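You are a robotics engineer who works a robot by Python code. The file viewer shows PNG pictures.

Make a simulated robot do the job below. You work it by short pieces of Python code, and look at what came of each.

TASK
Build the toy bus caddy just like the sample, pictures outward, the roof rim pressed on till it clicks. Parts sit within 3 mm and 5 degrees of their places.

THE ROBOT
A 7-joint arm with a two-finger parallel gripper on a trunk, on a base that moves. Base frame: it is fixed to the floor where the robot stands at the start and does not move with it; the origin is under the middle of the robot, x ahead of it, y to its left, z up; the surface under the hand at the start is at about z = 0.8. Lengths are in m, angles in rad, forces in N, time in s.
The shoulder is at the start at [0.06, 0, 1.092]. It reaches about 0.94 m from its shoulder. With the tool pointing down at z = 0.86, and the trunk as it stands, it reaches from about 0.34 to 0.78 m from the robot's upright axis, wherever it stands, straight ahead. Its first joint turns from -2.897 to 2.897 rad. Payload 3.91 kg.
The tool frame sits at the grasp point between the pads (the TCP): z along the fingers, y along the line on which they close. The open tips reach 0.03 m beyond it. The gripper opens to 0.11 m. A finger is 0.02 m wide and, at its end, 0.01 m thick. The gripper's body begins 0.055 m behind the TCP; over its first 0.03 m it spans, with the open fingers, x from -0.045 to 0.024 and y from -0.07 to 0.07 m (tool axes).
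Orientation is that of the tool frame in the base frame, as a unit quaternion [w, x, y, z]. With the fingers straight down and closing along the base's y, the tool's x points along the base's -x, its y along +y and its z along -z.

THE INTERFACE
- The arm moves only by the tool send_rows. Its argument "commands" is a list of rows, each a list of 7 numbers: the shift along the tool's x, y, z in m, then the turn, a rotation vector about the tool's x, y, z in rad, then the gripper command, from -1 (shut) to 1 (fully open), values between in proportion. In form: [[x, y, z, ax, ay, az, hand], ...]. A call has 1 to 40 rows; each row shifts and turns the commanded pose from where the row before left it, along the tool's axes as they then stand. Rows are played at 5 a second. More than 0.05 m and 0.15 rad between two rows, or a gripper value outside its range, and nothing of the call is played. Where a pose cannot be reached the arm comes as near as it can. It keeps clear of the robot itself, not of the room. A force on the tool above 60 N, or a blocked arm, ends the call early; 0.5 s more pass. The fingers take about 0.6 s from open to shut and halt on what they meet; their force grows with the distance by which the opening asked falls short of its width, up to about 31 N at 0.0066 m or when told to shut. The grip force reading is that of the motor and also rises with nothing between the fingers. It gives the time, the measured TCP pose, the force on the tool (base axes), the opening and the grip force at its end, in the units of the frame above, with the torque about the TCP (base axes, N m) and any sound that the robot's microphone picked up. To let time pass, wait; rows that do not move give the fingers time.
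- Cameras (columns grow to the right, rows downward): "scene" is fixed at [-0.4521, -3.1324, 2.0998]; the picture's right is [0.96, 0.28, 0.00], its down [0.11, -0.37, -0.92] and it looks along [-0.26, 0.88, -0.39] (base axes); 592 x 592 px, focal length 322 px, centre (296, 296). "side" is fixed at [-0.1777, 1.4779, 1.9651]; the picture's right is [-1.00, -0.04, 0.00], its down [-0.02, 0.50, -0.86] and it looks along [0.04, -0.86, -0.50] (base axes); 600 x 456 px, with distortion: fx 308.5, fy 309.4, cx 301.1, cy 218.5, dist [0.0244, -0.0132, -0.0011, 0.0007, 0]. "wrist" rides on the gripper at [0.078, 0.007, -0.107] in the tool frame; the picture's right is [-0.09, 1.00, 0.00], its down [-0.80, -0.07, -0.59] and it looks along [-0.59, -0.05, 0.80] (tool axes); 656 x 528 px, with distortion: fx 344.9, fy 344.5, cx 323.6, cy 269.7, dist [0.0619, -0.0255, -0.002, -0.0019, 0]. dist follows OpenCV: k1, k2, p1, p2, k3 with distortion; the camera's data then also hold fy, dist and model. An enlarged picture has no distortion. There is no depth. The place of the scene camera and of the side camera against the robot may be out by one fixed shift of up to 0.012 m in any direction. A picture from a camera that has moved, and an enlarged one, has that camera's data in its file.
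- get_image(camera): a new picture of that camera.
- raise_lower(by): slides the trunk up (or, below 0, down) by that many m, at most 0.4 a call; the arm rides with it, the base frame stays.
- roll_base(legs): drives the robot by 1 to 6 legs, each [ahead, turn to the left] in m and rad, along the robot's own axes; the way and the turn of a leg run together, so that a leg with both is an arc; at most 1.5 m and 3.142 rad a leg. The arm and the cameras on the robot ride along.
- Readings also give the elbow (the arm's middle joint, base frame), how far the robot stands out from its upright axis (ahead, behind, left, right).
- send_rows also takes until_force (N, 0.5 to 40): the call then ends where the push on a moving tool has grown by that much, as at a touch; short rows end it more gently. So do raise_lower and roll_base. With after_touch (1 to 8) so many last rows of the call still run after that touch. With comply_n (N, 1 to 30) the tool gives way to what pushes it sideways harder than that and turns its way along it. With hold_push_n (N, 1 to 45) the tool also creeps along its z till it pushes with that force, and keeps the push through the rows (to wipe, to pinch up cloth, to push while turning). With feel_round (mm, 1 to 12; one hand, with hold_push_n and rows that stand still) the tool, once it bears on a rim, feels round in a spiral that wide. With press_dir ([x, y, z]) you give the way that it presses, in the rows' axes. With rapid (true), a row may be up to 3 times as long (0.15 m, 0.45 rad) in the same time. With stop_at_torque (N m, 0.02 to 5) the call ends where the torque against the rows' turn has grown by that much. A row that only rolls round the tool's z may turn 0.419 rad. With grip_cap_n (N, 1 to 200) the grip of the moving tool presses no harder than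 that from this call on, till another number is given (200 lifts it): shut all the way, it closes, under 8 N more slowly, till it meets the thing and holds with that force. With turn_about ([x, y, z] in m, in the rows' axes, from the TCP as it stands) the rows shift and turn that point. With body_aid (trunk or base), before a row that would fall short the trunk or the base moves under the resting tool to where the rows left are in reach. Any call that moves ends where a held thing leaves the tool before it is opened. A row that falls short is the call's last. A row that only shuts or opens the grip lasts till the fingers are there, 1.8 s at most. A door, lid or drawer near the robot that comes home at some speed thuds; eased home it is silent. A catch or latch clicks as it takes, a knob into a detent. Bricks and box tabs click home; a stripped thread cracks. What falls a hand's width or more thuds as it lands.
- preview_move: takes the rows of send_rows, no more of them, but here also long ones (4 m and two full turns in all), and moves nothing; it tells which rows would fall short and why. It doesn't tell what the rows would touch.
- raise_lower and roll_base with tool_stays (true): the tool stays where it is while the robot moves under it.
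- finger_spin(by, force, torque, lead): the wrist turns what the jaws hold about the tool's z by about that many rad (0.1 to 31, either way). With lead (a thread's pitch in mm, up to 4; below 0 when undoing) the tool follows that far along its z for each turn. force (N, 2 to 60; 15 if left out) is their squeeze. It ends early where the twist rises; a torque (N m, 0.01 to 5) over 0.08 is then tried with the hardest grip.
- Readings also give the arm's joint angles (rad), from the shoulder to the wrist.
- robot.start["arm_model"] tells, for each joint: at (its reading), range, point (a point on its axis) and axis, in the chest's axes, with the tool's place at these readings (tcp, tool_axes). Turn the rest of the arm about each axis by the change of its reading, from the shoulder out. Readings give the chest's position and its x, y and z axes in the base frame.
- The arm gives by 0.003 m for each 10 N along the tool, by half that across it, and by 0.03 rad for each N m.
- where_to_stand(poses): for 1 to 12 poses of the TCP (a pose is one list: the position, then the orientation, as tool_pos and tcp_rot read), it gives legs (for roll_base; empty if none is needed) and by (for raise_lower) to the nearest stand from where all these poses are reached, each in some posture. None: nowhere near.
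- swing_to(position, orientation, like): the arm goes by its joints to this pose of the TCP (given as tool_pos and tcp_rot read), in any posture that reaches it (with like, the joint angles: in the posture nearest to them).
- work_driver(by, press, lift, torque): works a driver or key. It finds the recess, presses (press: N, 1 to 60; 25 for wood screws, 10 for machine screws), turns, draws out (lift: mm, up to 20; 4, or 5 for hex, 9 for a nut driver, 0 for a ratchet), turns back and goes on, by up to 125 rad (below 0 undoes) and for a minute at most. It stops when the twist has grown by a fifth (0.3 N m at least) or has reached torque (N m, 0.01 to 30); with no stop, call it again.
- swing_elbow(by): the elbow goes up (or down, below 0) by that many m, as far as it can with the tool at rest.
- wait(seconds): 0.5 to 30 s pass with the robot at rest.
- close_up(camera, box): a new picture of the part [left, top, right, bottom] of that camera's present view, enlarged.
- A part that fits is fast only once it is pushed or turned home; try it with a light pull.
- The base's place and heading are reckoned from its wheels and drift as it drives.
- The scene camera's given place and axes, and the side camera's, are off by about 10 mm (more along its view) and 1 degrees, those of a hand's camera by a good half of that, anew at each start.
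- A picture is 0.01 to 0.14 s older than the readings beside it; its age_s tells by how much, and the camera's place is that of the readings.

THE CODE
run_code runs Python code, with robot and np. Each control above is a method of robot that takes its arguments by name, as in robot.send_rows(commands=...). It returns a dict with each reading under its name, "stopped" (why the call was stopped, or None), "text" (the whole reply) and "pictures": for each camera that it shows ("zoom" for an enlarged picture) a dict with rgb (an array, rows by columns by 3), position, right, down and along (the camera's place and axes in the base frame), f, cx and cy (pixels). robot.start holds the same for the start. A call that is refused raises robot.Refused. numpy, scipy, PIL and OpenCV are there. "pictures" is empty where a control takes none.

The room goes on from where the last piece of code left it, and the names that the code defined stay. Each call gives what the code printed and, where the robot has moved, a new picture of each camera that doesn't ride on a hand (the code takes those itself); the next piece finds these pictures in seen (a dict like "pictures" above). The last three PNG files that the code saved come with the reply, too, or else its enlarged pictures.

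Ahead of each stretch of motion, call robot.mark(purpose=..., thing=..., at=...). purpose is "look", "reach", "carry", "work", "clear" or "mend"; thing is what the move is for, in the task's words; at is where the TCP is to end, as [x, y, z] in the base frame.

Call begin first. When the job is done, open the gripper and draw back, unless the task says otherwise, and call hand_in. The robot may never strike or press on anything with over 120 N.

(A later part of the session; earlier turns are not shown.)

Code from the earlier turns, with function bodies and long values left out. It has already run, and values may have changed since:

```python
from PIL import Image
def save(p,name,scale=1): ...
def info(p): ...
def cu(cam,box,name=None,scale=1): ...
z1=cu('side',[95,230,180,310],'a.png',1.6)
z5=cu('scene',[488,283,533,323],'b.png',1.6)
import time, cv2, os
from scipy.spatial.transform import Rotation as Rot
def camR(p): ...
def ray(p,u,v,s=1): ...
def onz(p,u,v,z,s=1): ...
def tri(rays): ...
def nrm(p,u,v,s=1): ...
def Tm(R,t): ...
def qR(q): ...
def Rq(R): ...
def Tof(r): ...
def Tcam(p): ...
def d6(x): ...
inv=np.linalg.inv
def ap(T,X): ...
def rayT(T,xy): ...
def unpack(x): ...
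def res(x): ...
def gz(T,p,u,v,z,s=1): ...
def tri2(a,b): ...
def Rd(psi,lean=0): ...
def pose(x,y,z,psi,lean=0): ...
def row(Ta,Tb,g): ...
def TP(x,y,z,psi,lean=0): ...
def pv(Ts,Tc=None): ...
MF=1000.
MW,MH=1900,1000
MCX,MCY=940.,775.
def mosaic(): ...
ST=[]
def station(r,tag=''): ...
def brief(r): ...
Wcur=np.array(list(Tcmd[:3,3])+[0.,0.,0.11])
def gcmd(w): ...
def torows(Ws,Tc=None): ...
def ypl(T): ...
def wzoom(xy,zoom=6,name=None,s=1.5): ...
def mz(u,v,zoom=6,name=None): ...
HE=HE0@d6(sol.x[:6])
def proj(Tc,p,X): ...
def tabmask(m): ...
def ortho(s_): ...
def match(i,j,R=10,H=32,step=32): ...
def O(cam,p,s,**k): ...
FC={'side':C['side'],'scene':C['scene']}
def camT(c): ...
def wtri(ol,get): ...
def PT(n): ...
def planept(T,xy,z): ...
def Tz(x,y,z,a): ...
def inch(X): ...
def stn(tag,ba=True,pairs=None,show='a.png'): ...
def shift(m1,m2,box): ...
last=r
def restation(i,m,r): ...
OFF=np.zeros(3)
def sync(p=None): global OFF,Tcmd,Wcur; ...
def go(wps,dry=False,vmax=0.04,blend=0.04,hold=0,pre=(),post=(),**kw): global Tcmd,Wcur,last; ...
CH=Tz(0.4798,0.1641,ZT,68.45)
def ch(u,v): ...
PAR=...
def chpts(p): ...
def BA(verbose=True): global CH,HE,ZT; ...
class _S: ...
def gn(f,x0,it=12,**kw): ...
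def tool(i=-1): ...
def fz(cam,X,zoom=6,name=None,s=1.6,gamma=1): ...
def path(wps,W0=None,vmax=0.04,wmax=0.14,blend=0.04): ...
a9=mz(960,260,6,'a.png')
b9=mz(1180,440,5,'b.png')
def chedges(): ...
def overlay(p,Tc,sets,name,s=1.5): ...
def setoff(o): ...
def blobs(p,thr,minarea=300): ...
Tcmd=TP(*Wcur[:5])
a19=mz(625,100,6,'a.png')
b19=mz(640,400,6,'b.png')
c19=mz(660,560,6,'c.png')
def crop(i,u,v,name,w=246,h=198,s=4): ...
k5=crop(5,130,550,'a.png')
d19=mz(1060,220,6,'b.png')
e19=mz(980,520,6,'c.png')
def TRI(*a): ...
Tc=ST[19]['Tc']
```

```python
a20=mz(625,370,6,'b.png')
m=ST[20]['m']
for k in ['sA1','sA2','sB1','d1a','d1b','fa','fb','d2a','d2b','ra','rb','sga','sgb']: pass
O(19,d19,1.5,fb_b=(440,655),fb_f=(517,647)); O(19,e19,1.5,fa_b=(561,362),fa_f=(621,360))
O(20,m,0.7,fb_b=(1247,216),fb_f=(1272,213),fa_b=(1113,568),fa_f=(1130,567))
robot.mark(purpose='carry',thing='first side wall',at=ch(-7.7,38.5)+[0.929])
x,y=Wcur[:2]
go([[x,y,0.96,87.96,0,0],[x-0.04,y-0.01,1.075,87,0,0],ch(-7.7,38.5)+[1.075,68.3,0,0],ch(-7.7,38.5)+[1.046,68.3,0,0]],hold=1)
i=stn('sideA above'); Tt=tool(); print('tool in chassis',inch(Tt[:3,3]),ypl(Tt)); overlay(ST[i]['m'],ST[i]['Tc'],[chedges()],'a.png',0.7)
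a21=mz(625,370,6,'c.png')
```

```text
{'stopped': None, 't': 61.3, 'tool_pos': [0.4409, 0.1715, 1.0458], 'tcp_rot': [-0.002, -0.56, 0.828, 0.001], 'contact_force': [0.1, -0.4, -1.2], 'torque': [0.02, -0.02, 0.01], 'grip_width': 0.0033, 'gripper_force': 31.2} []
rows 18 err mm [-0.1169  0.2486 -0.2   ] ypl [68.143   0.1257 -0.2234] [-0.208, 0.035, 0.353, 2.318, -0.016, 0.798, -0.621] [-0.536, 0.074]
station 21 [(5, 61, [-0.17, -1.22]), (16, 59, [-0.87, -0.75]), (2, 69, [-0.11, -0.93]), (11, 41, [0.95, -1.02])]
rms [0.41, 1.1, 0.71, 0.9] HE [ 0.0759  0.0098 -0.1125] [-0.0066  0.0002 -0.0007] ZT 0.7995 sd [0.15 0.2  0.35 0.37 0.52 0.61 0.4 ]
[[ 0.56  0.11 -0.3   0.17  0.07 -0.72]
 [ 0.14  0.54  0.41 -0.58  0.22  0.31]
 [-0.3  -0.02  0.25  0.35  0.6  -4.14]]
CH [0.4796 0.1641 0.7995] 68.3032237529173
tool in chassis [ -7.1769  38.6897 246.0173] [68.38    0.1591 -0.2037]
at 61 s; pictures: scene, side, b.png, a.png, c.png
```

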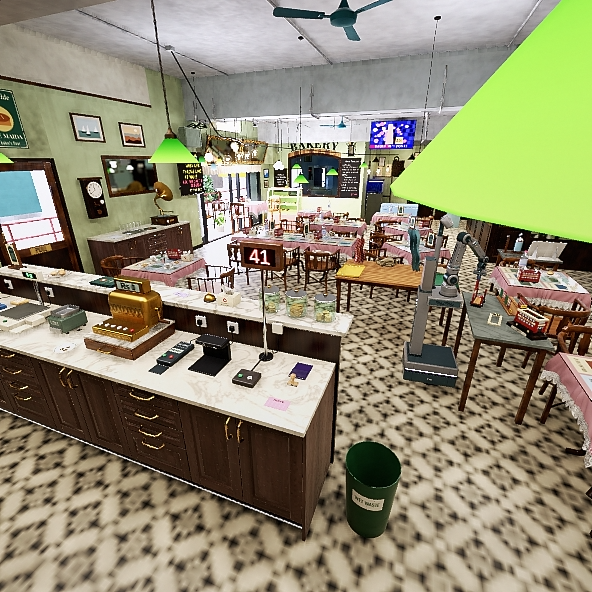

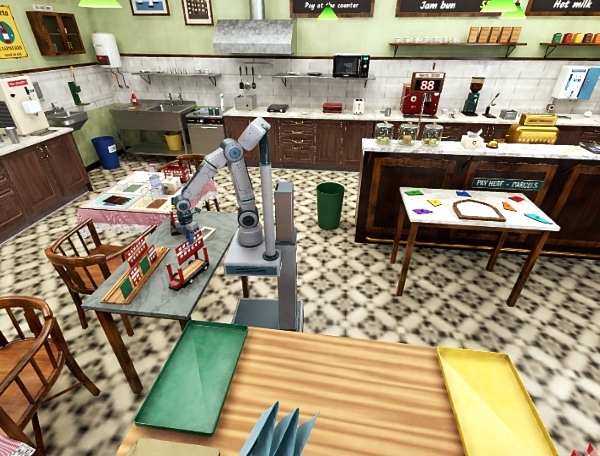

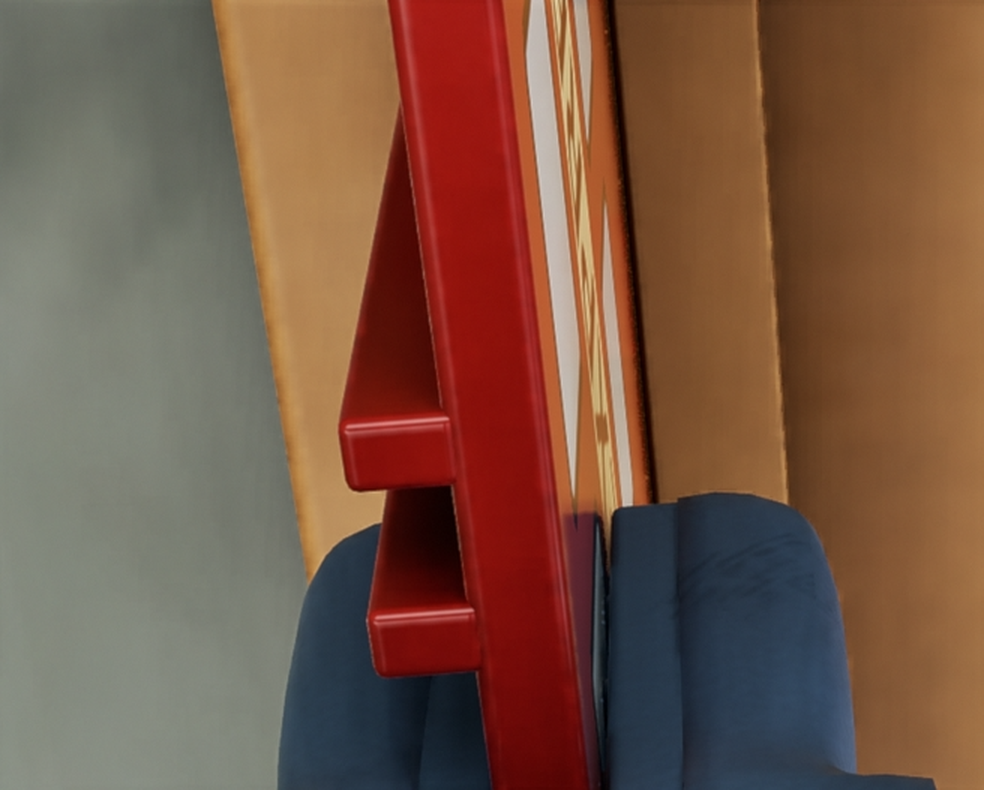

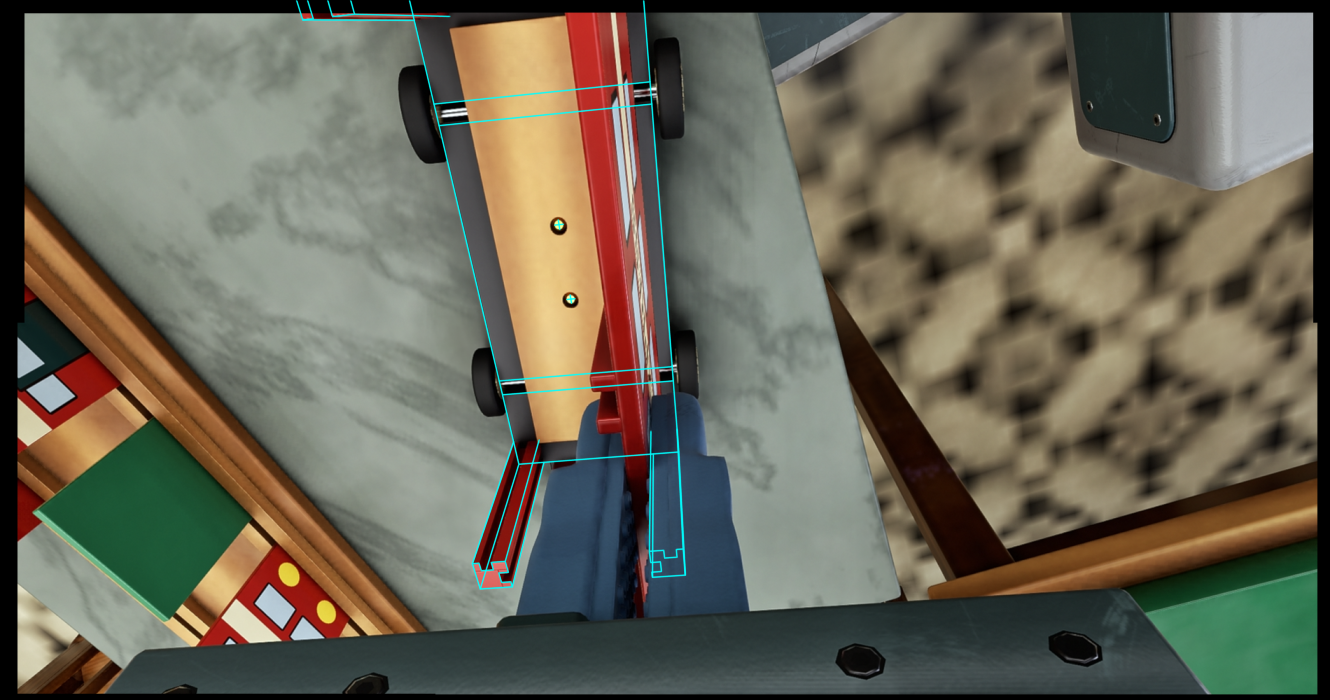

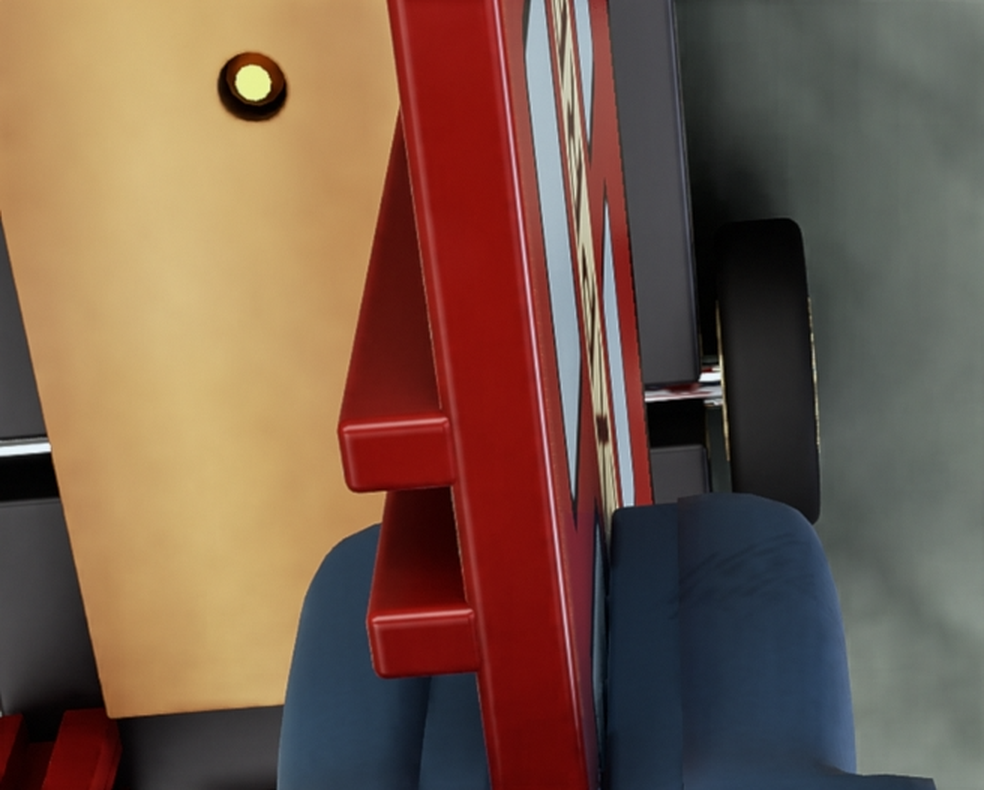

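```python
b21=mz(600,100,6,'a.png'); c21=mz(520,540,6,'b.png'); s21=fz('side',[0.445,0.18,0.95],8,'c.png')
```

```text
at 61 s; pictures: a.png, b.png, c.png
```

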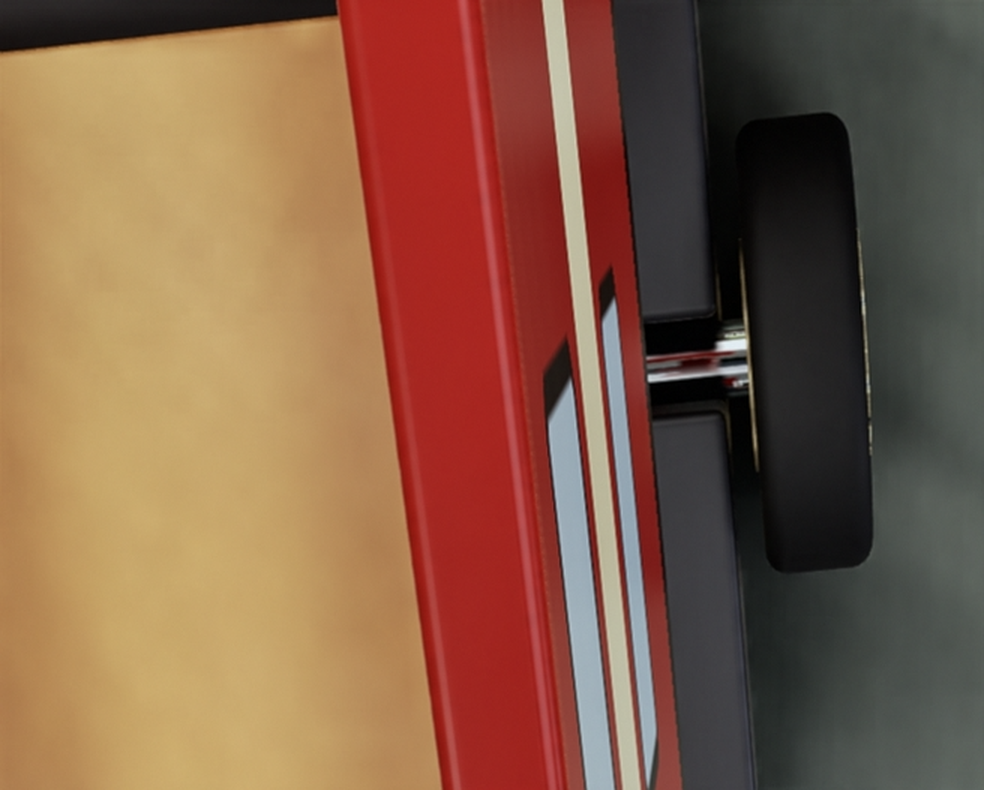

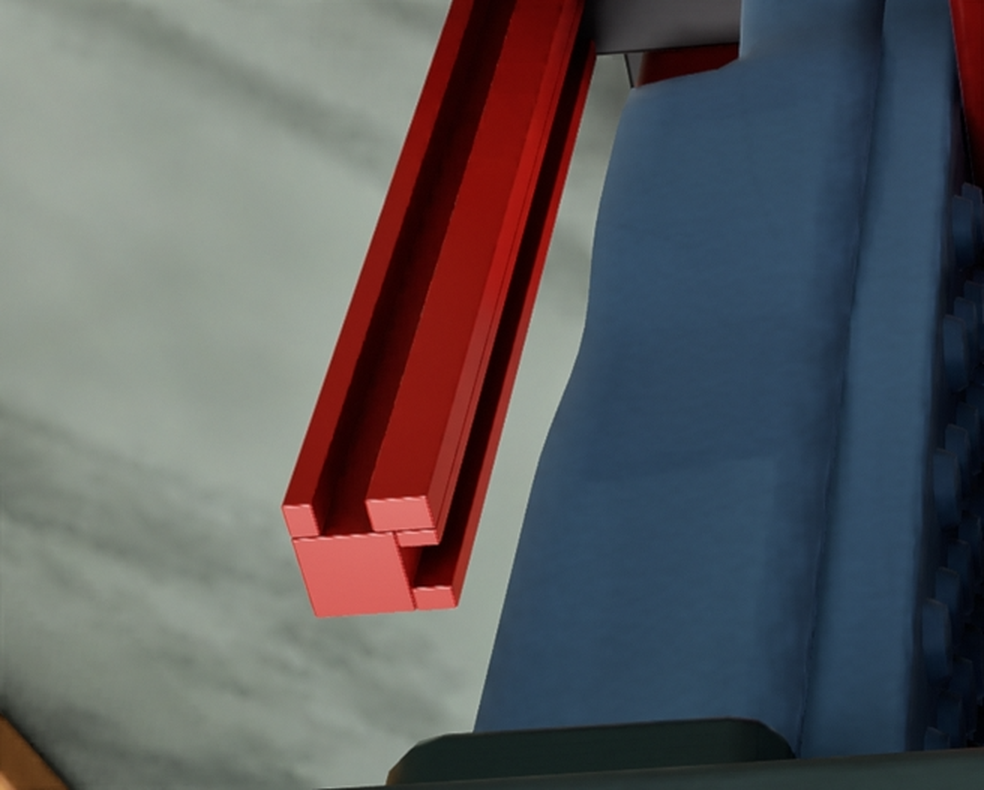

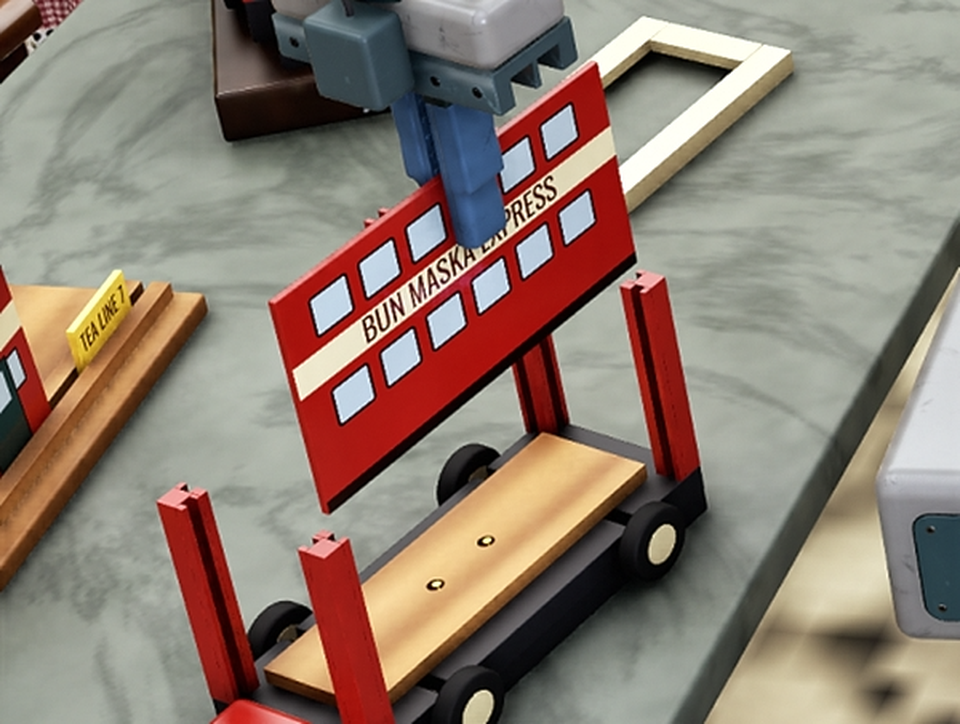

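```python
from scipy.ndimage import map_coordinates
def pegs(i):
    m=ST[i]['m']; mp=chpts(PAR)
    for k in('g1','g2'):
        uv=proj(ST[i]['Tc'],m,ap(CH,mp[k])); d=ap(inv(ST[i]['Tc'])@CH,mp[k])[2]; r=0.0026/d*MF; l,t=int(uv[0]-20),int(uv[1]-20)
        if l<0 or t<0 or t>880: continue
        P=m['rgb'][t:t+41,l:l+41].astype(float); yy,xx=np.mgrid[:41,:41]+0.5; c=uv-[l,t]; g=P[...,1]; inn=np.hypot(xx-c[0],yy-c[1])<r
        hi=np.median(g[np.hypot(xx-c[0],yy-c[1])<r*0.3]); lo=np.percentile(g[inn],15)
        if hi-lo<80: continue
        w=np.clip((g-(lo+0.5*(hi-lo)))/(0.3*(hi-lo)),0,1)*inn; c2=np.array([(w*xx).sum(),(w*yy).sum()])/w.sum()
        print(k,'px shift',(c2-c).round(2),'area',round(w.sum()/(np.pi*r*r),2)); O(i,m,1,**{k:tuple(c2+[l,t])})
pegs(21)
O(21,c21,1.5,FRa=(316,618),FRb=(458,607),FRc=(427,496),FRd=(282,506),FRs1=(311,504),FRs2=(366,501)); O(21,b21,1.5,sl3=(716,319),sl4=(725,409))
BA(); Tt=tool(); print('tool in chassis',inch(Tt[:3,3]),ypl(Tt))
zt_=tool(20)[2,3]-0.9155; print('fb',PT('fb_b'),PT('fb_f'),PT('fa_b'),PT('fa_f'),zt_)
G=lambda p,u,v,z: gz(HE,p,u,v,z,1.5)*1000
print('topleft',[G(*a,zt_).round(2) for a in [(b21,338,20),(b21,443,788),(a21,388,0),(a21,492,788)]])
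print('bottom right',[G(*a,zt_+0.105).round(2) for a in [(b21,612,0),(b21,684,790),(a21,608,0),(a21,654,500)]])
print('ribs',[G(a21,u,v,zt_).round(2) for u,v in [(338,424),(349,493),(366,614),(377,678)]])
def box(L,Hh,t=0.004):
    P=np.array([[a*L/2,b*t/2,c] for c in(0,Hh) for a,b in[(-1,-1),(1,-1),(1,1),(-1,1)]]); return np.array([[P[a],P[b]] for a,b in[(0,1),(1,2),(2,3),(3,0),(4,5),(5,6),(6,7),(7,4),(0,4),(1,5),(2,6),(3,7)]])
```

```text
g1 px shift [-0.33  0.2 ] area 0.52
g2 px shift [-0.17  0.12] area 0.49
rms [0.41, 1.08, 0.71, 0.9] HE [ 0.0759  0.0098 -0.1125] [-0.0067  0.0003 -0.0006] ZT 0.7995 sd [0.15 0.2  0.35 0.36 0.51 0.61 0.4 ]
[[ 0.56  0.1  -0.29  0.18  0.07 -0.72]
 [ 0.13  0.54  0.42 -0.58  0.22  0.31]
 [-0.25 -0.05  0.24  0.28  0.41 -4.18]]
CH [0.4797 0.1641 0.7995] 68.30535790940611
tool in chassis [ -7.2526  38.6903 246.03  ] [68.3827  0.148  -0.2082]
fb [0.7311 0.2282 0.9169] [0.7266 0.2287 0.9157] [0.7339 0.2932 0.9182] [0.7292 0.295  0.9163] -0.0015135388897254964
topleft [array([77.03, -2.03, -1.51]), array([57.33, -1.95, -1.51]), array([44.22, -1.95, -1.51]), array([12.49, -1.98, -1.51])]
bottom right [array([ 77.68,   1.9 , 103.49]), array([ 38.36,   1.89, 103.49]), array([ 12.98,   1.9 , 103.49]), array([-23.85,   1.93, 103.49])]
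ribs [array([28.78, -5.98, -1.51]), array([25.94, -5.96, -1.51]), array([20.77, -6.03, -1.51]), array([17.92, -5.99, -1.51])]
at 61 s; pictures: none, as the robot has not moved
```

```python
def inhand(xc,zb,pitch=0,yc=0,roll=0,yaw=0):
    # part frame: origin at the middle of its lower edge, x along the camera's looking way, z up
    return Tm(np.diag([-1.,1,-1])@Rot.from_rotvec(np.radians([roll,pitch,yaw])).as_matrix(),[xc,yc,zb])
IH=inhand(-0.0085,0.1035)
def sub(p,Tc,X,w=80,h=80,s=6):
    uv=proj(Tc,p,X); l=int(np.clip(uv[0]-w/2,0,p['rgb'].shape[1]-w));t=int(np.clip(uv[1]-h/2,0,p['rgb'].shape[0]-h))
    return dict(rgb=cv2.resize(p['rgb'][t:t+h,l:l+w],(w*s,h*s),interpolation=cv2.INTER_CUBIC),f=p['f']*s,cx=(p['cx']-l)*s,cy=(p['cy']-t)*s)
def tiles(p,Tc,Xs,sets,name,w=60,s=8):
    ims=[]
    for X in Xs:
        overlay(sub(p,Tc,X,w,w,s),Tc,sets,'/tmp/t.png',1); ims.append(np.array(Image.open('/tmp/t.png')))
    while len(ims)%2: ims.append(ims[0]*0)
    Image.fromarray(np.vstack([np.hstack(ims[k:k+2]) for k in range(0,len(ims),2)])).save(name)
Tp=Tt@IH
tiles(s21,FC['side'],[ap(Tp,[0.094,0,0.1]),ap(Tp,[-0.094,0,0.1]),ap(Tp,[0.094,0,-0.008]),ap(Tp,[-0.094,0,-0.008])],[chedges(),ap(Tp,box(0.1885,0.105))],'a.png')
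print(inch(ap(Tp,[[0.0943,0,0],[-0.0943,0,0]])))
```

```text
[[ 95.2791  39.2056 142.2655]
 [-93.3201  38.9494 142.7526]]
at 61 s; pictures: t.png, a.png
```

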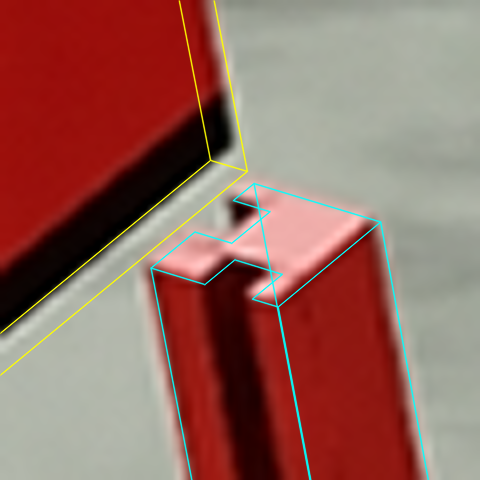

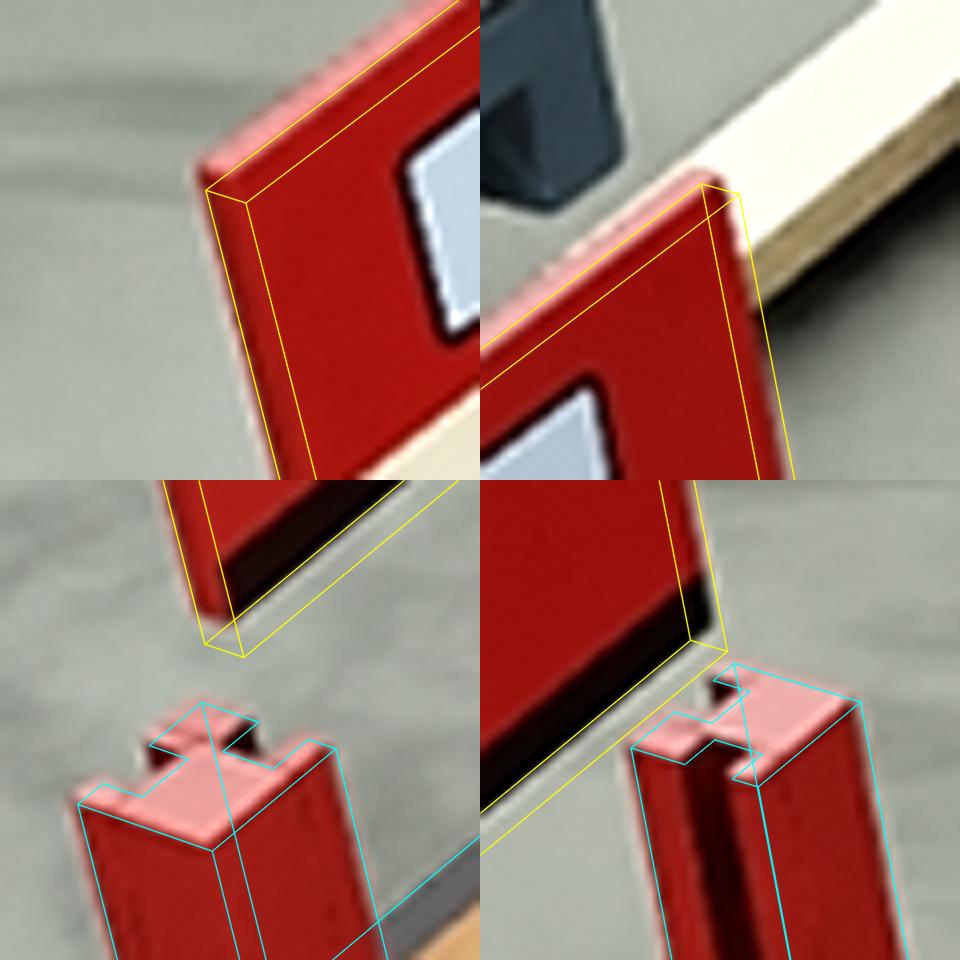

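```python
def Wof(T,g,near=None):
    a=ypl(T); near=Wcur[3] if near is None else near; return list(T[:3,3])+[a[0]+360*round((near-a[0])/360),a[1],g]
def sync6(T=None,k=1.0):
    global Tcmd,Wcur,OFF
    T=tool() if T is None else T; D=inv(Tcmd)@T; rv=Rot.from_matrix(D[:3,:3]).as_rotvec(); Tn=Tcmd@d6(np.r_[D[:3,3],rv]*k)
    OFF=OFF+Tn[:3,3]-Tcmd[:3,3]; Tcmd=Tn; Wcur=np.array(Wof(Tn,Wcur[5])); print('OFF',(OFF*1000).round(2),'drot',np.degrees(rv).round(2))
def part(u,v,z,a): return CH@Tz(u/1000,v/1000,z/1000,a)
def tgt(u,v,z,a,g=0,near=None): return Wof(part(u,v,z,a)@inv(IH),g,near)
def report(L,Hh=0.104):
    Tp=tool()@IH; print('low ends',inch(ap(Tp,[[L/2,0,0],[-L/2,0,0]])).round(2).tolist(),'top mid',inch(ap(Tp,[0,0,Hh])).round(2),'ypl',ypl(tool()).round(2))
IH=inhand(-0.0085,0.102,pitch=-0.09)
sync6()
go([tgt(0,38.5,135,0)],vmax=0.004,hold=1,until_force=3)
i=stn('sideA above2',ba=False); pegs(i); BA(); report(0.1882)
```

```text
OFF [-0.4  -0.22 -1.15] drot [-0.21  0.15 -0.08]
{'stopped': None, 't': 62.6, 'tool_pos': [0.4416, 0.1696, 1.0369], 'tcp_rot': [0.002, -0.559, 0.829, 0.0], 'contact_force': [-0.4, -0.8, -1.0], 'torque': [0.0, 0.0, -0.01], 'grip_width': 0.0033, 'gripper_force': 31.3} []
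rows 5 err mm [ 0.7886 -1.0287  0.3536] ypl [67.9839 -0.19    0.1281] [-0.209, 0.047, 0.351, 2.337, -0.026, 0.757, -0.607] [-0.536, 0.074]
station 22 [(21, 97, [0.43, 0.94]), (5, 60, [0.4, -0.24]), (16, 58, [-0.33, 0.21]), (2, 69, [0.45, -0.02])]
g1 px shift [-0.82  0.6 ] area 0.53
g2 px shift [-0.63  0.62] area 0.49
rms [0.41, 1.08, 0.71, 0.91] HE [ 0.0759  0.0098 -0.1125] [-0.0066  0.0002 -0.0006] ZT 0.7996 sd [0.14 0.2  0.35 0.35 0.5  0.6  0.4 ]
[[ 0.14  0.55  0.41 -0.58  0.22  0.31]
 [-0.19 -0.12  0.16  0.03  0.27 -4.31]
 [-0.19  0.39  0.53  1.54  0.98  0.48]]
CH [0.4797 0.1641 0.7996] 68.30671376001234
low ends [[94.03, 36.79, 135.2], [-94.17, 37.94, 134.46]] top mid [ -0.47  37.76 238.83] ypl [67.96 -0.13  0.22]
at 63 s; pictures: scene, side, a.png
```

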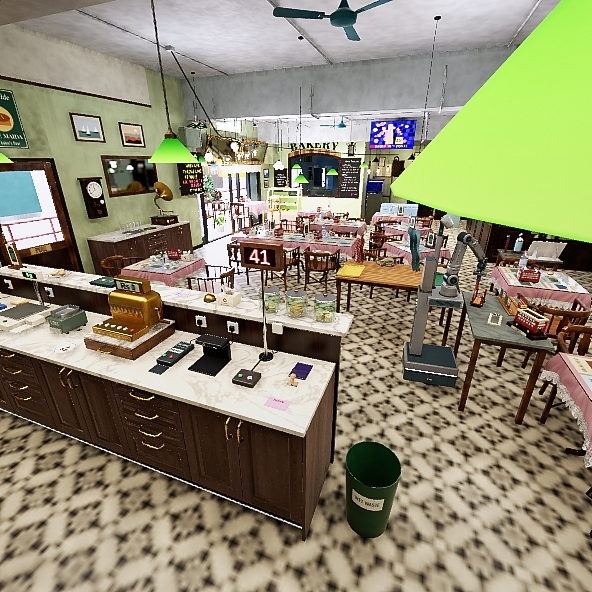

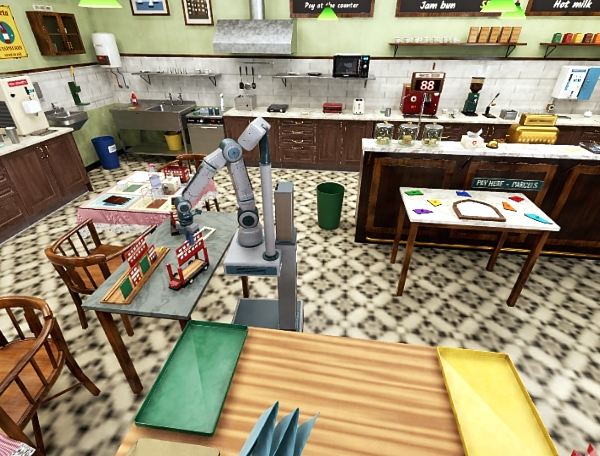

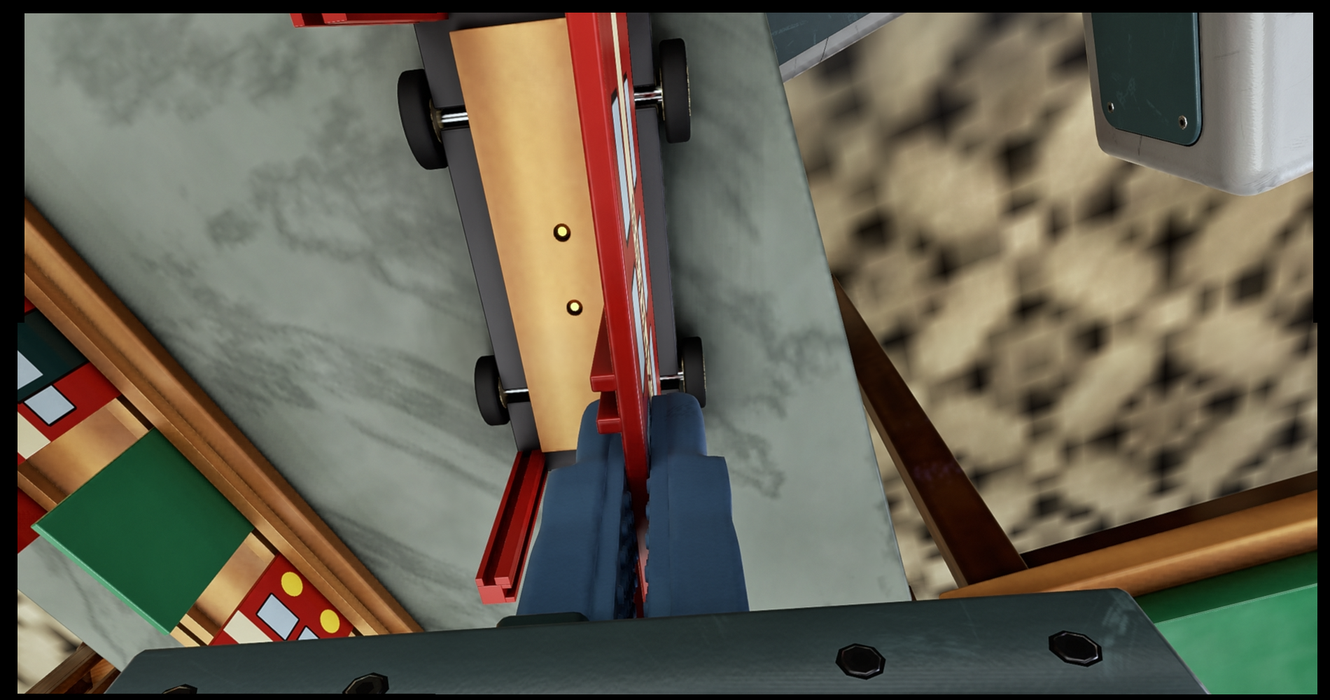

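```python
sync6(k=0.75)
go([tgt(0,38.5,132,0)],vmax=0.002,hold=1,until_force=3)
i=stn('sideA above3',ba=False,show=None); pegs(i); BA(False); report(0.1882)
s23=fz('side',[0.445,0.18,0.95],8); Tp=tool()@IH
tiles(s23,FC['side'],[ap(Tp,[0.094,0,0]),ap(Tp,[-0.094,0,0])],[],'a.png'); os.remove('/tmp/t.png')
```

```text
OFF [-0.03 -0.76 -1.28] drot [ 0.22 -0.22  0.35]
{'stopped': None, 't': 63.5, 'tool_pos': [0.4403, 0.1706, 1.0337], 'tcp_rot': [0.002, -0.562, 0.827, -0.001], 'contact_force': [0.7, 0.5, -1.2], 'torque': [-0.01, -0.01, 0.02], 'grip_width': 0.0033, 'gripper_force': 31.1} []
rows 4 err mm [-0.5363 -0.0088  0.124 ] ypl [68.397  -0.1252  0.2236] [-0.211, 0.051, 0.353, 2.342, -0.03, 0.749, -0.607] [-0.536, 0.074]
station 23 [(21, 97, [0.22, 0.33]), (22, 95, [-0.19, -0.65]), (5, 61, [0.23, -0.84]), (16, 58, [-0.53, -0.39])]
g1 px shift [-1.22 -1.05] area 0.53
g2 px shift [-1.13 -1.06] area 0.52
low ends [[94.57, 39.08, 132.59], [-93.63, 38.71, 131.87]] top mid [  0.06  39.32 236.23] ypl [68.42 -0.13  0.23]
at 64 s; pictures: scene, side, a.png
```

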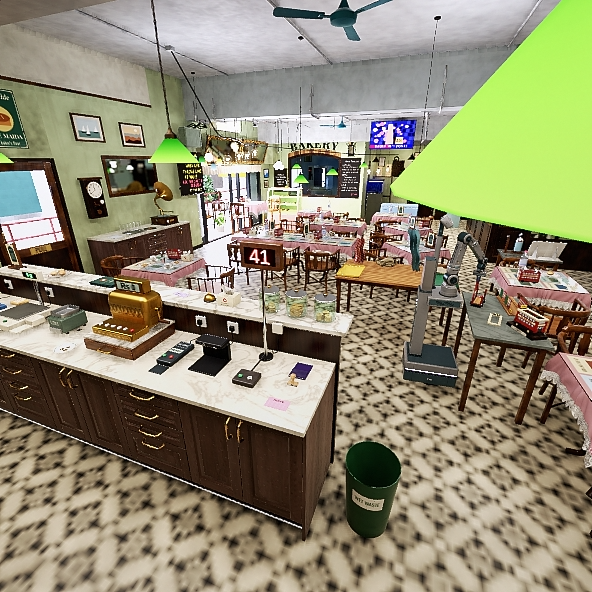

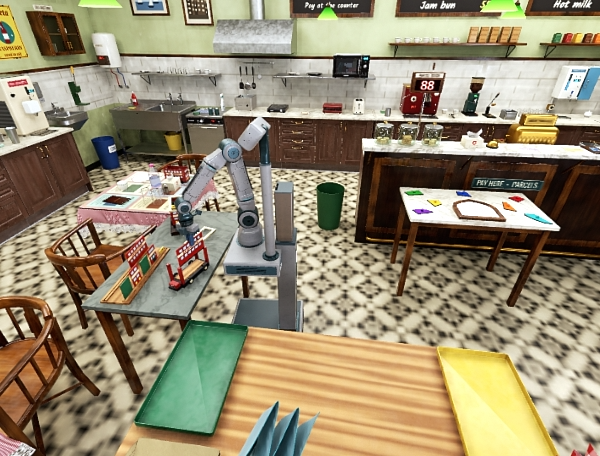

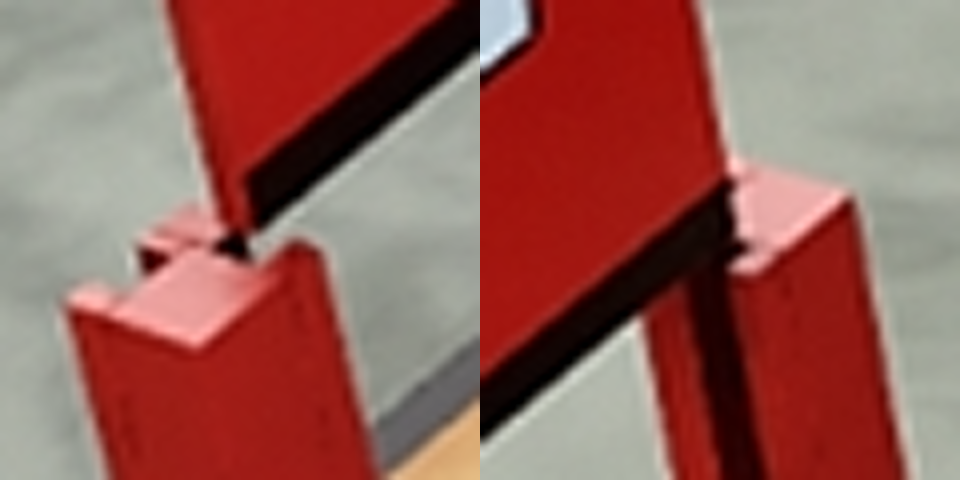

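```python
sync6(k=0.5)
go([tgt(0,38.5,131.3,0),tgt(0,38.5,124,0)],vmax=0.002,until_force=3)
i=stn('sideA enter',ba=False,show=None); pegs(i); BA(False); report(0.1882)
s23=fz('side',[0.445,0.18,0.95],8); Tp=tool()@IH
tiles(s23,FC['side'],[ap(Tp,[0.094,0,0]),ap(Tp,[-0.094,0,0])],[],'a.png'); os.remove('/tmp/t.png')
```

```text
OFF [-0.37 -0.59 -1.18] drot [ 0.23 -0.22 -0.11]
{'stopped': None, 't': 65.1, 'tool_pos': [0.4413, 0.1709, 1.0263], 'tcp_rot': [-0.003, -0.562, 0.827, 0.0], 'contact_force': [1.2, 0.1, -1.0], 'torque': [0.0, 0.03, -0.01], 'grip_width': 0.0033, 'gripper_force': 30.3} []
rows 6 err mm [0.4441 0.3205 0.725 ] ypl [68.3968  0.2844 -0.1932] [-0.213, 0.075, 0.353, 2.346, -0.038, 0.731, -0.6] [-0.536, 0.074]
station 24 [(22, 90, [0.37, -0.06]), (21, 93, [0.79, 0.85]), (23, 91, [0.56, 0.63]), (5, 58, [0.81, -0.3])]
g1 px shift [-0.95  1.73] area 0.51
g2 px shift [-0.87  1.5 ] area 0.48
low ends [[93.86, 38.99, 123.79], [-94.34, 38.65, 124.22]] top mid [ -0.    38.51 228.  ] ypl [68.41  0.22 -0.17]
at 65 s; pictures: scene, side, a.png
```

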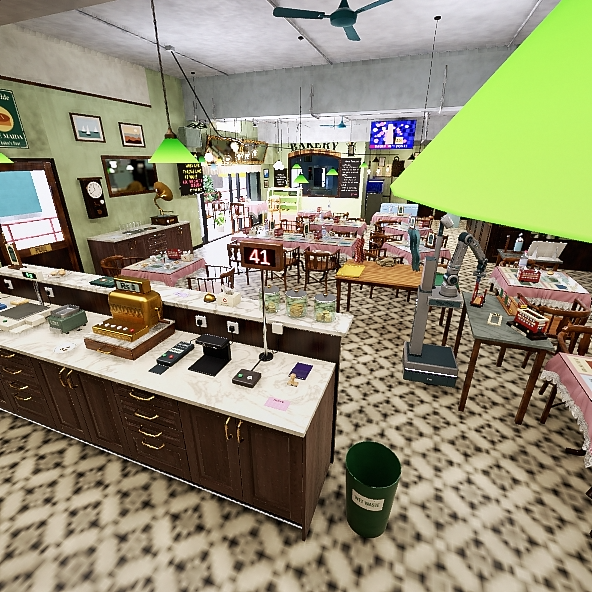

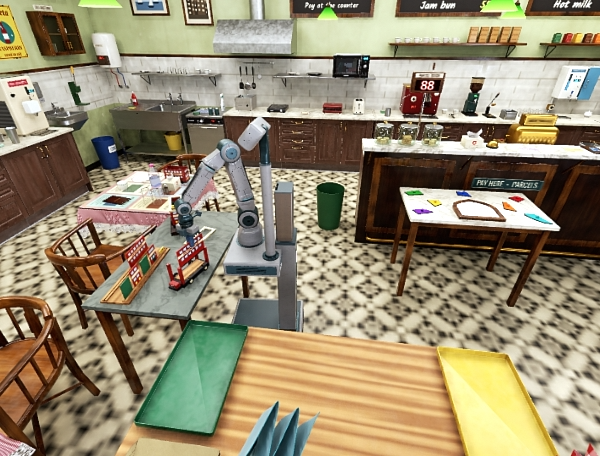

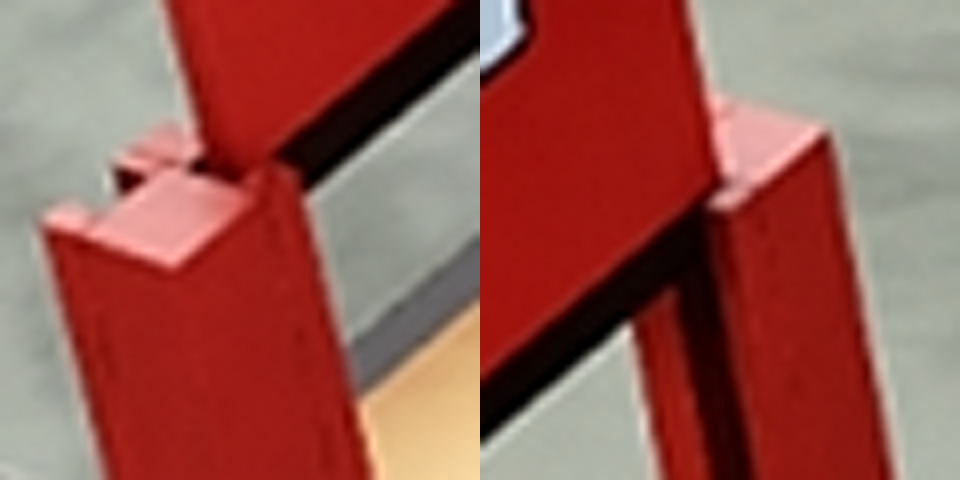

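```python
sync6(k=0.4)
go([tgt(0,38.5,23.0,0)],vmax=0.005,until_force=6)
i=stn('sideA down',ba=False,show=None); BA(False); report(0.1882); overlay(ST[i]['m'],ST[i]['Tc'],[chedges()],'a.png',0.7)
s25=fz('side',[0.445,0.18,0.88],8,'b.png')
```

```text
OFF [-0.36 -0.58 -1.15] drot [-0.17  0.13 -0.1 ]
t: 70.1
tool_pos: [0.4408, 0.1708, 0.9276]
tcp_rot: [-0.003, -0.562, 0.827, 0.0]
contact_force: [-0.4, 0.0, 0.6]
torque: [-0.01, 0.06, 0.01]
grip_width: 0.0033
gripper_force: 31.0
joint angles: [-0.302, 0.33, 0.278, 2.426, -0.223, 0.412, -0.424]
elbow: [0.3144, 0.0561, 1.4405]
joints allow a turn about the tool's z of: [4.712, -3.491]
trunk travel left (down, up): [-0.536, 0.074]
robot x, y, headi
{'stopped': "stopped in row 22: the force on the tool changed by as much as was asked; the commanded pose now lies on the row's line, as far along as the tool got", 't': 70.1, 'tool_pos': [0.4408, 0.1708, 0.9276], 'tcp_rot': [-0.003, -0.562, 0.827, 0.0], 'contact_force': [-0.4, 0.0, 0.6], 'torque': [-0.01, 0.06, 0.01], 'grip_width': 0.0033, 'gripper_force': 31.0} []
rows 22 err mm [-0.0845  0.1893  2.9817] ypl [68.3968  0.2844 -0.1932] [-0.302, 0.33, 0.278, 2.426, -0.223, 0.412, -0.424] [-0.536, 0.074]
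station 25 [(21, 52, [-0.19, 0.2]), (24, 52, [-0.9, -0.64]), (22, 53, [-0.54, -0.69]), (23, 52, [-0.36, -0.04])]
low ends [[94.38, 38.85, 25.38], [-93.82, 38.32, 25.4]] top mid [  0.29  38.27 129.39] ypl [68.47  0.1  -0.17]
at 70 s; pictures: scene, side, a.png, b.png
```

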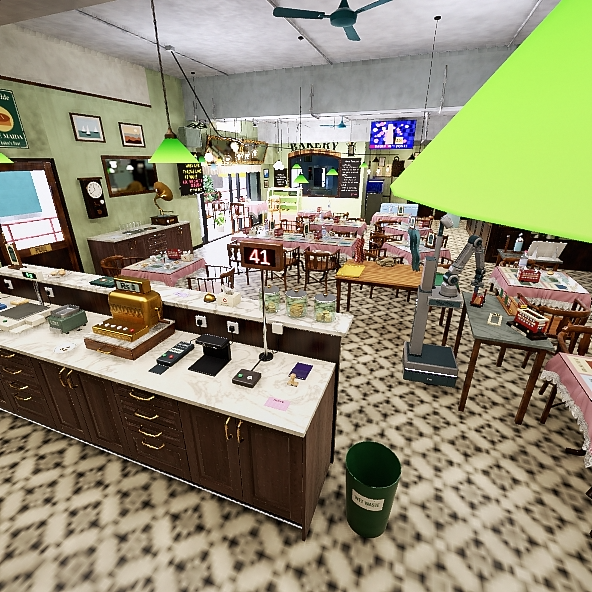

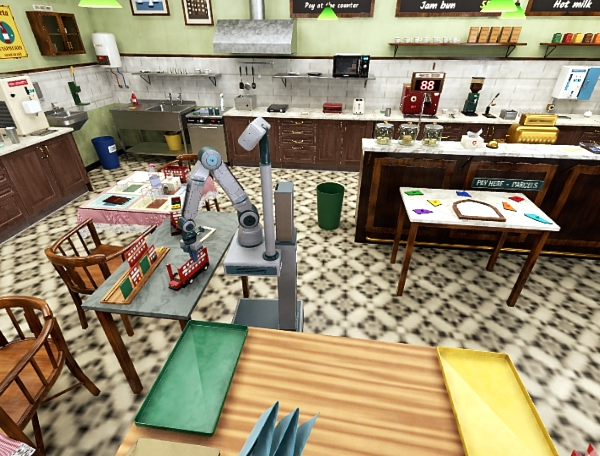

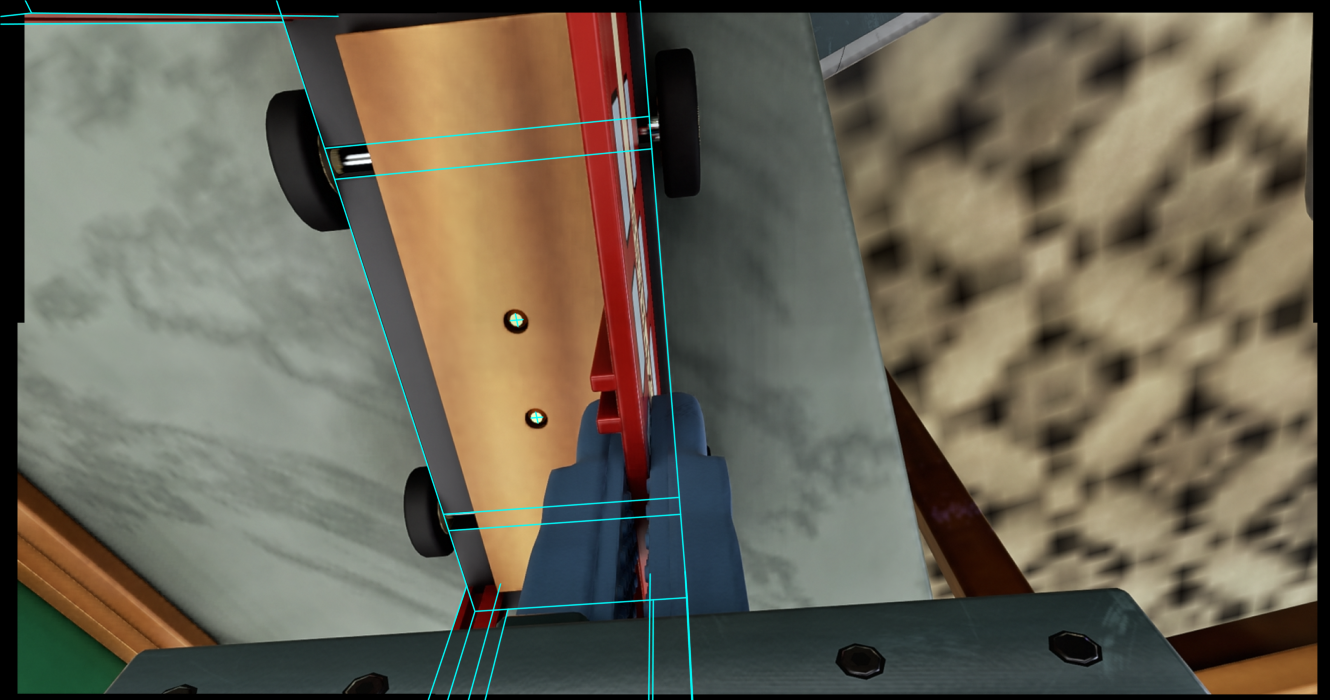

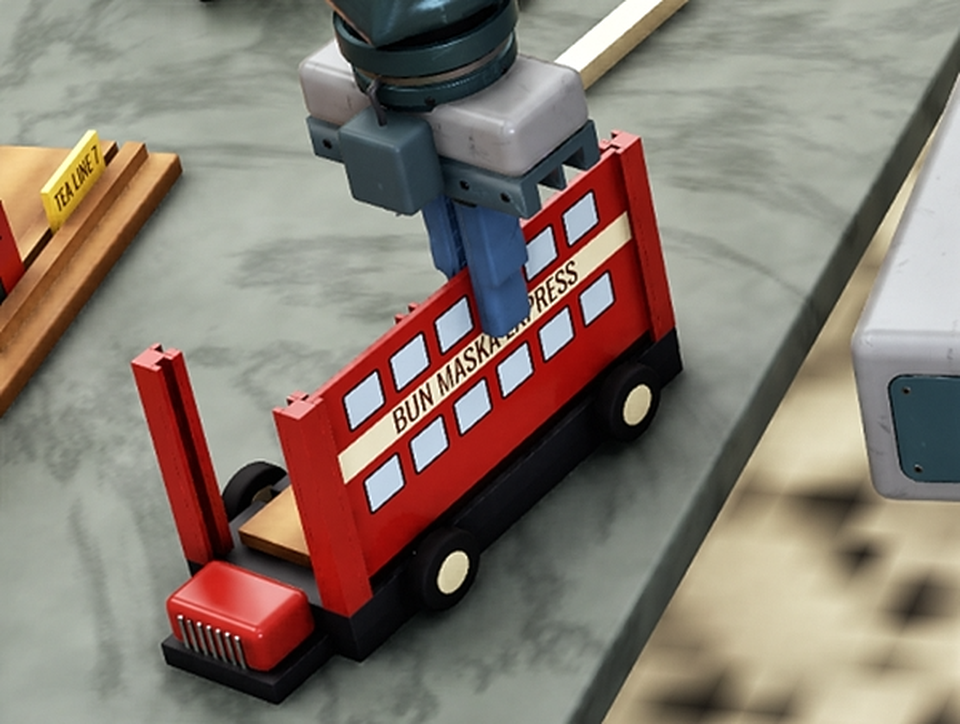

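```python
def go(wps,dry=False,vmax=0.04,blend=0.04,hold=0,pre=(),post=(),**kw):
    global Tcmd,Wcur,last
    W0=Wcur.copy(); P=[]
    for w in pre: W0=W0.copy(); W0[5]=w; P.append(W0)
    Ws=list(path(wps,W0=W0,vmax=vmax,blend=blend)) if len(wps) else []
    Ws=P+Ws; We=Ws[-1] if Ws else W0
    Ws=np.array(Ws+[We]*hold+[np.r_[We[:5],w] for w in post]); rows,Te=torows(Ws)
    pr=robot.preview_move(commands=rows)['text']
    if dry or 'every row' not in pr:
        print('NOT MOVED',len(rows),pr)
        if not dry: raise RuntimeError('not in reach')
        return None
    last=robot.send_rows(commands=rows,**kw)
    if last['stopped']:
        A=np.vstack([Wcur,Ws]); t=np.linspace(0,len(A)-1,4000); F=np.stack([np.interp(t,np.arange(len(A)),A[:,j]) for j in range(6)],1)
        Wcur=F[np.argmin(np.linalg.norm(F[:,:3]-last['tool_pos'],axis=1))].copy(); Tcmd=TP(*Wcur[:5])
    else: Tcmd=Te; Wcur=Ws[-1].copy()
    brief(last); print('rows',len(rows),'err mm',((np.array(last['tool_pos'])-Te[:3,3])*1000).round(1),'ypl',ypl(Tof(last)).round(2),last['joint angles'],last['trunk travel left (down, up)'])
    return last
Wcur=np.array(tgt(0,38.5,25.4,0)); Tcmd=TP(*Wcur[:5])
Tc=ST[19]['Tc']; G=lambda p,u,v,z=0.9157: gz(Tc,p,u,v,z,1.5)
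fb_=(G(d19,440,655)+G(d19,517,647))/2; fa_=(G(e19,561,362)+G(e19,621,360))/2; print(fb_,fa_,np.linalg.norm(fa_-fb_))
print('slot',gz(ST[20]['Tc'],ST[20]['m'],1031,40,0.8175,0.7),gz(ST[20]['Tc'],ST[20]['m'],1049,40,0.8175,0.7),gz(ST[9]['Tc'],a9,156,121,0.8175,1.5),gz(ST[9]['Tc'],a9,114,178,0.8175,1.5))
print('rail top', TRI((9,a9,156,121,1.5),(10,ST[10]['m'],1039,319,0.7)),'rack top',TRI((9,a9,132,101,1.5),(10,ST[10]['m'],1023,305,0.7)))
```

```text
[0.7285 0.2287 0.9157] [0.7308 0.2953 0.9157] 0.0667020184953956
slot [0.7234 0.2101 0.8175] [0.719  0.2106 0.8175] [ 0.7109 -0.0512  0.8175] [ 0.716  -0.0514  0.8175]
rail top (array([ 0.7109, -0.052 ,  0.8199]), [0.1, 0.1]) rack top (array([ 0.7108, -0.0514,  0.8103]), [0.0, 0.0])
at 70 s; pictures: none, as the robot has not moved
```

```python
def slotx(y): return 0.7134+(y+0.052)*np.tan(np.radians(2.03))
robot.mark(purpose='clear',thing='first side wall',at=[Wcur[0],Wcur[1],0.975])
go([[Wcur[0],Wcur[1],0.975,Wcur[3],0,0.034]],pre=[0.02,0.028],vmax=0.035)
setoff([-0.2,-0.5,-0.7])
robot.mark(purpose='reach',thing='front wall',at=[slotx(0.262),0.262,0.914])
go([[Wcur[0]+0.03,Wcur[1]+0.01,1.005,70,0,0.034],[slotx(0.262)+0.001,0.262,0.995,87.96,0,0.034],[slotx(0.262),0.262,0.914,87.96,0,0.032]])
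i=stn('pre front',show='a.png'); print(tool()[:3,3],ypl(tool()))
```

```text
{'stopped': None, 't': 72.4, 'tool_pos': [0.4411, 0.1714, 0.9748], 'tcp_rot': [-0.002, -0.562, 0.827, 0.0], 'contact_force': [-0.5, 0.5, -0.4], 'torque': [-0.01, 0.01, 0.0], 'grip_width': 0.034, 'gripper_force': 0.0} []
rows 7 err mm [ 0.2  0.8 -0.2] ypl [68.4   0.19 -0.13] [-0.239, 0.199, 0.339, 2.398, -0.124, 0.564, -0.517] [-0.536, 0.074]
OFF mm [-0.2 -0.5 -0.7]
{'stopped': None, 't': 75.3, 'tool_pos': [0.7251, 0.2612, 0.9125], 'tcp_rot': [-0.002, -0.694, 0.72, -0.002], 'contact_force': [0.4, 0.4, -0.4], 'torque': [0.01, -0.05, -0.02], 'grip_width': 0.0313, 'gripper_force': 0.1} []
rows 13 err mm [ 0.6 -0.8 -1.5] ypl [87.89  0.32  0.01] [-0.253, 0.909, 0.309, 1.34, -0.305, 0.942, -0.902] [-0.536, 0.074]
station 26 [(19, 24, [0.13, -1.27]), (14, 11, [1.34, -0.32]), (20, 9, [-1.08, -0.35]), (21, 3, [-0.21, 0.67])]
rms [0.39, 1.07, 0.72, 0.95] HE [ 0.0759  0.0097 -0.1125] [-0.0068  0.0005 -0.0009] ZT 0.7996 sd [0.14 0.2  0.34 0.33 0.46 0.55 0.39]
[[ 0.45  0.33  0.63  0.34 -0.98 -0.13]
 [-0.13 -0.34  0.59  0.37 -3.21 -1.26]
 [ 0.15 -0.24 -0.96 -3.45 -0.3  -0.45]]
CH [0.4797 0.1641 0.7996] 68.31891734940648
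[0.7253 0.261  0.9135] [87.918   0.3069 -0.1916]
at 75 s; pictures: scene, side, a.png
```

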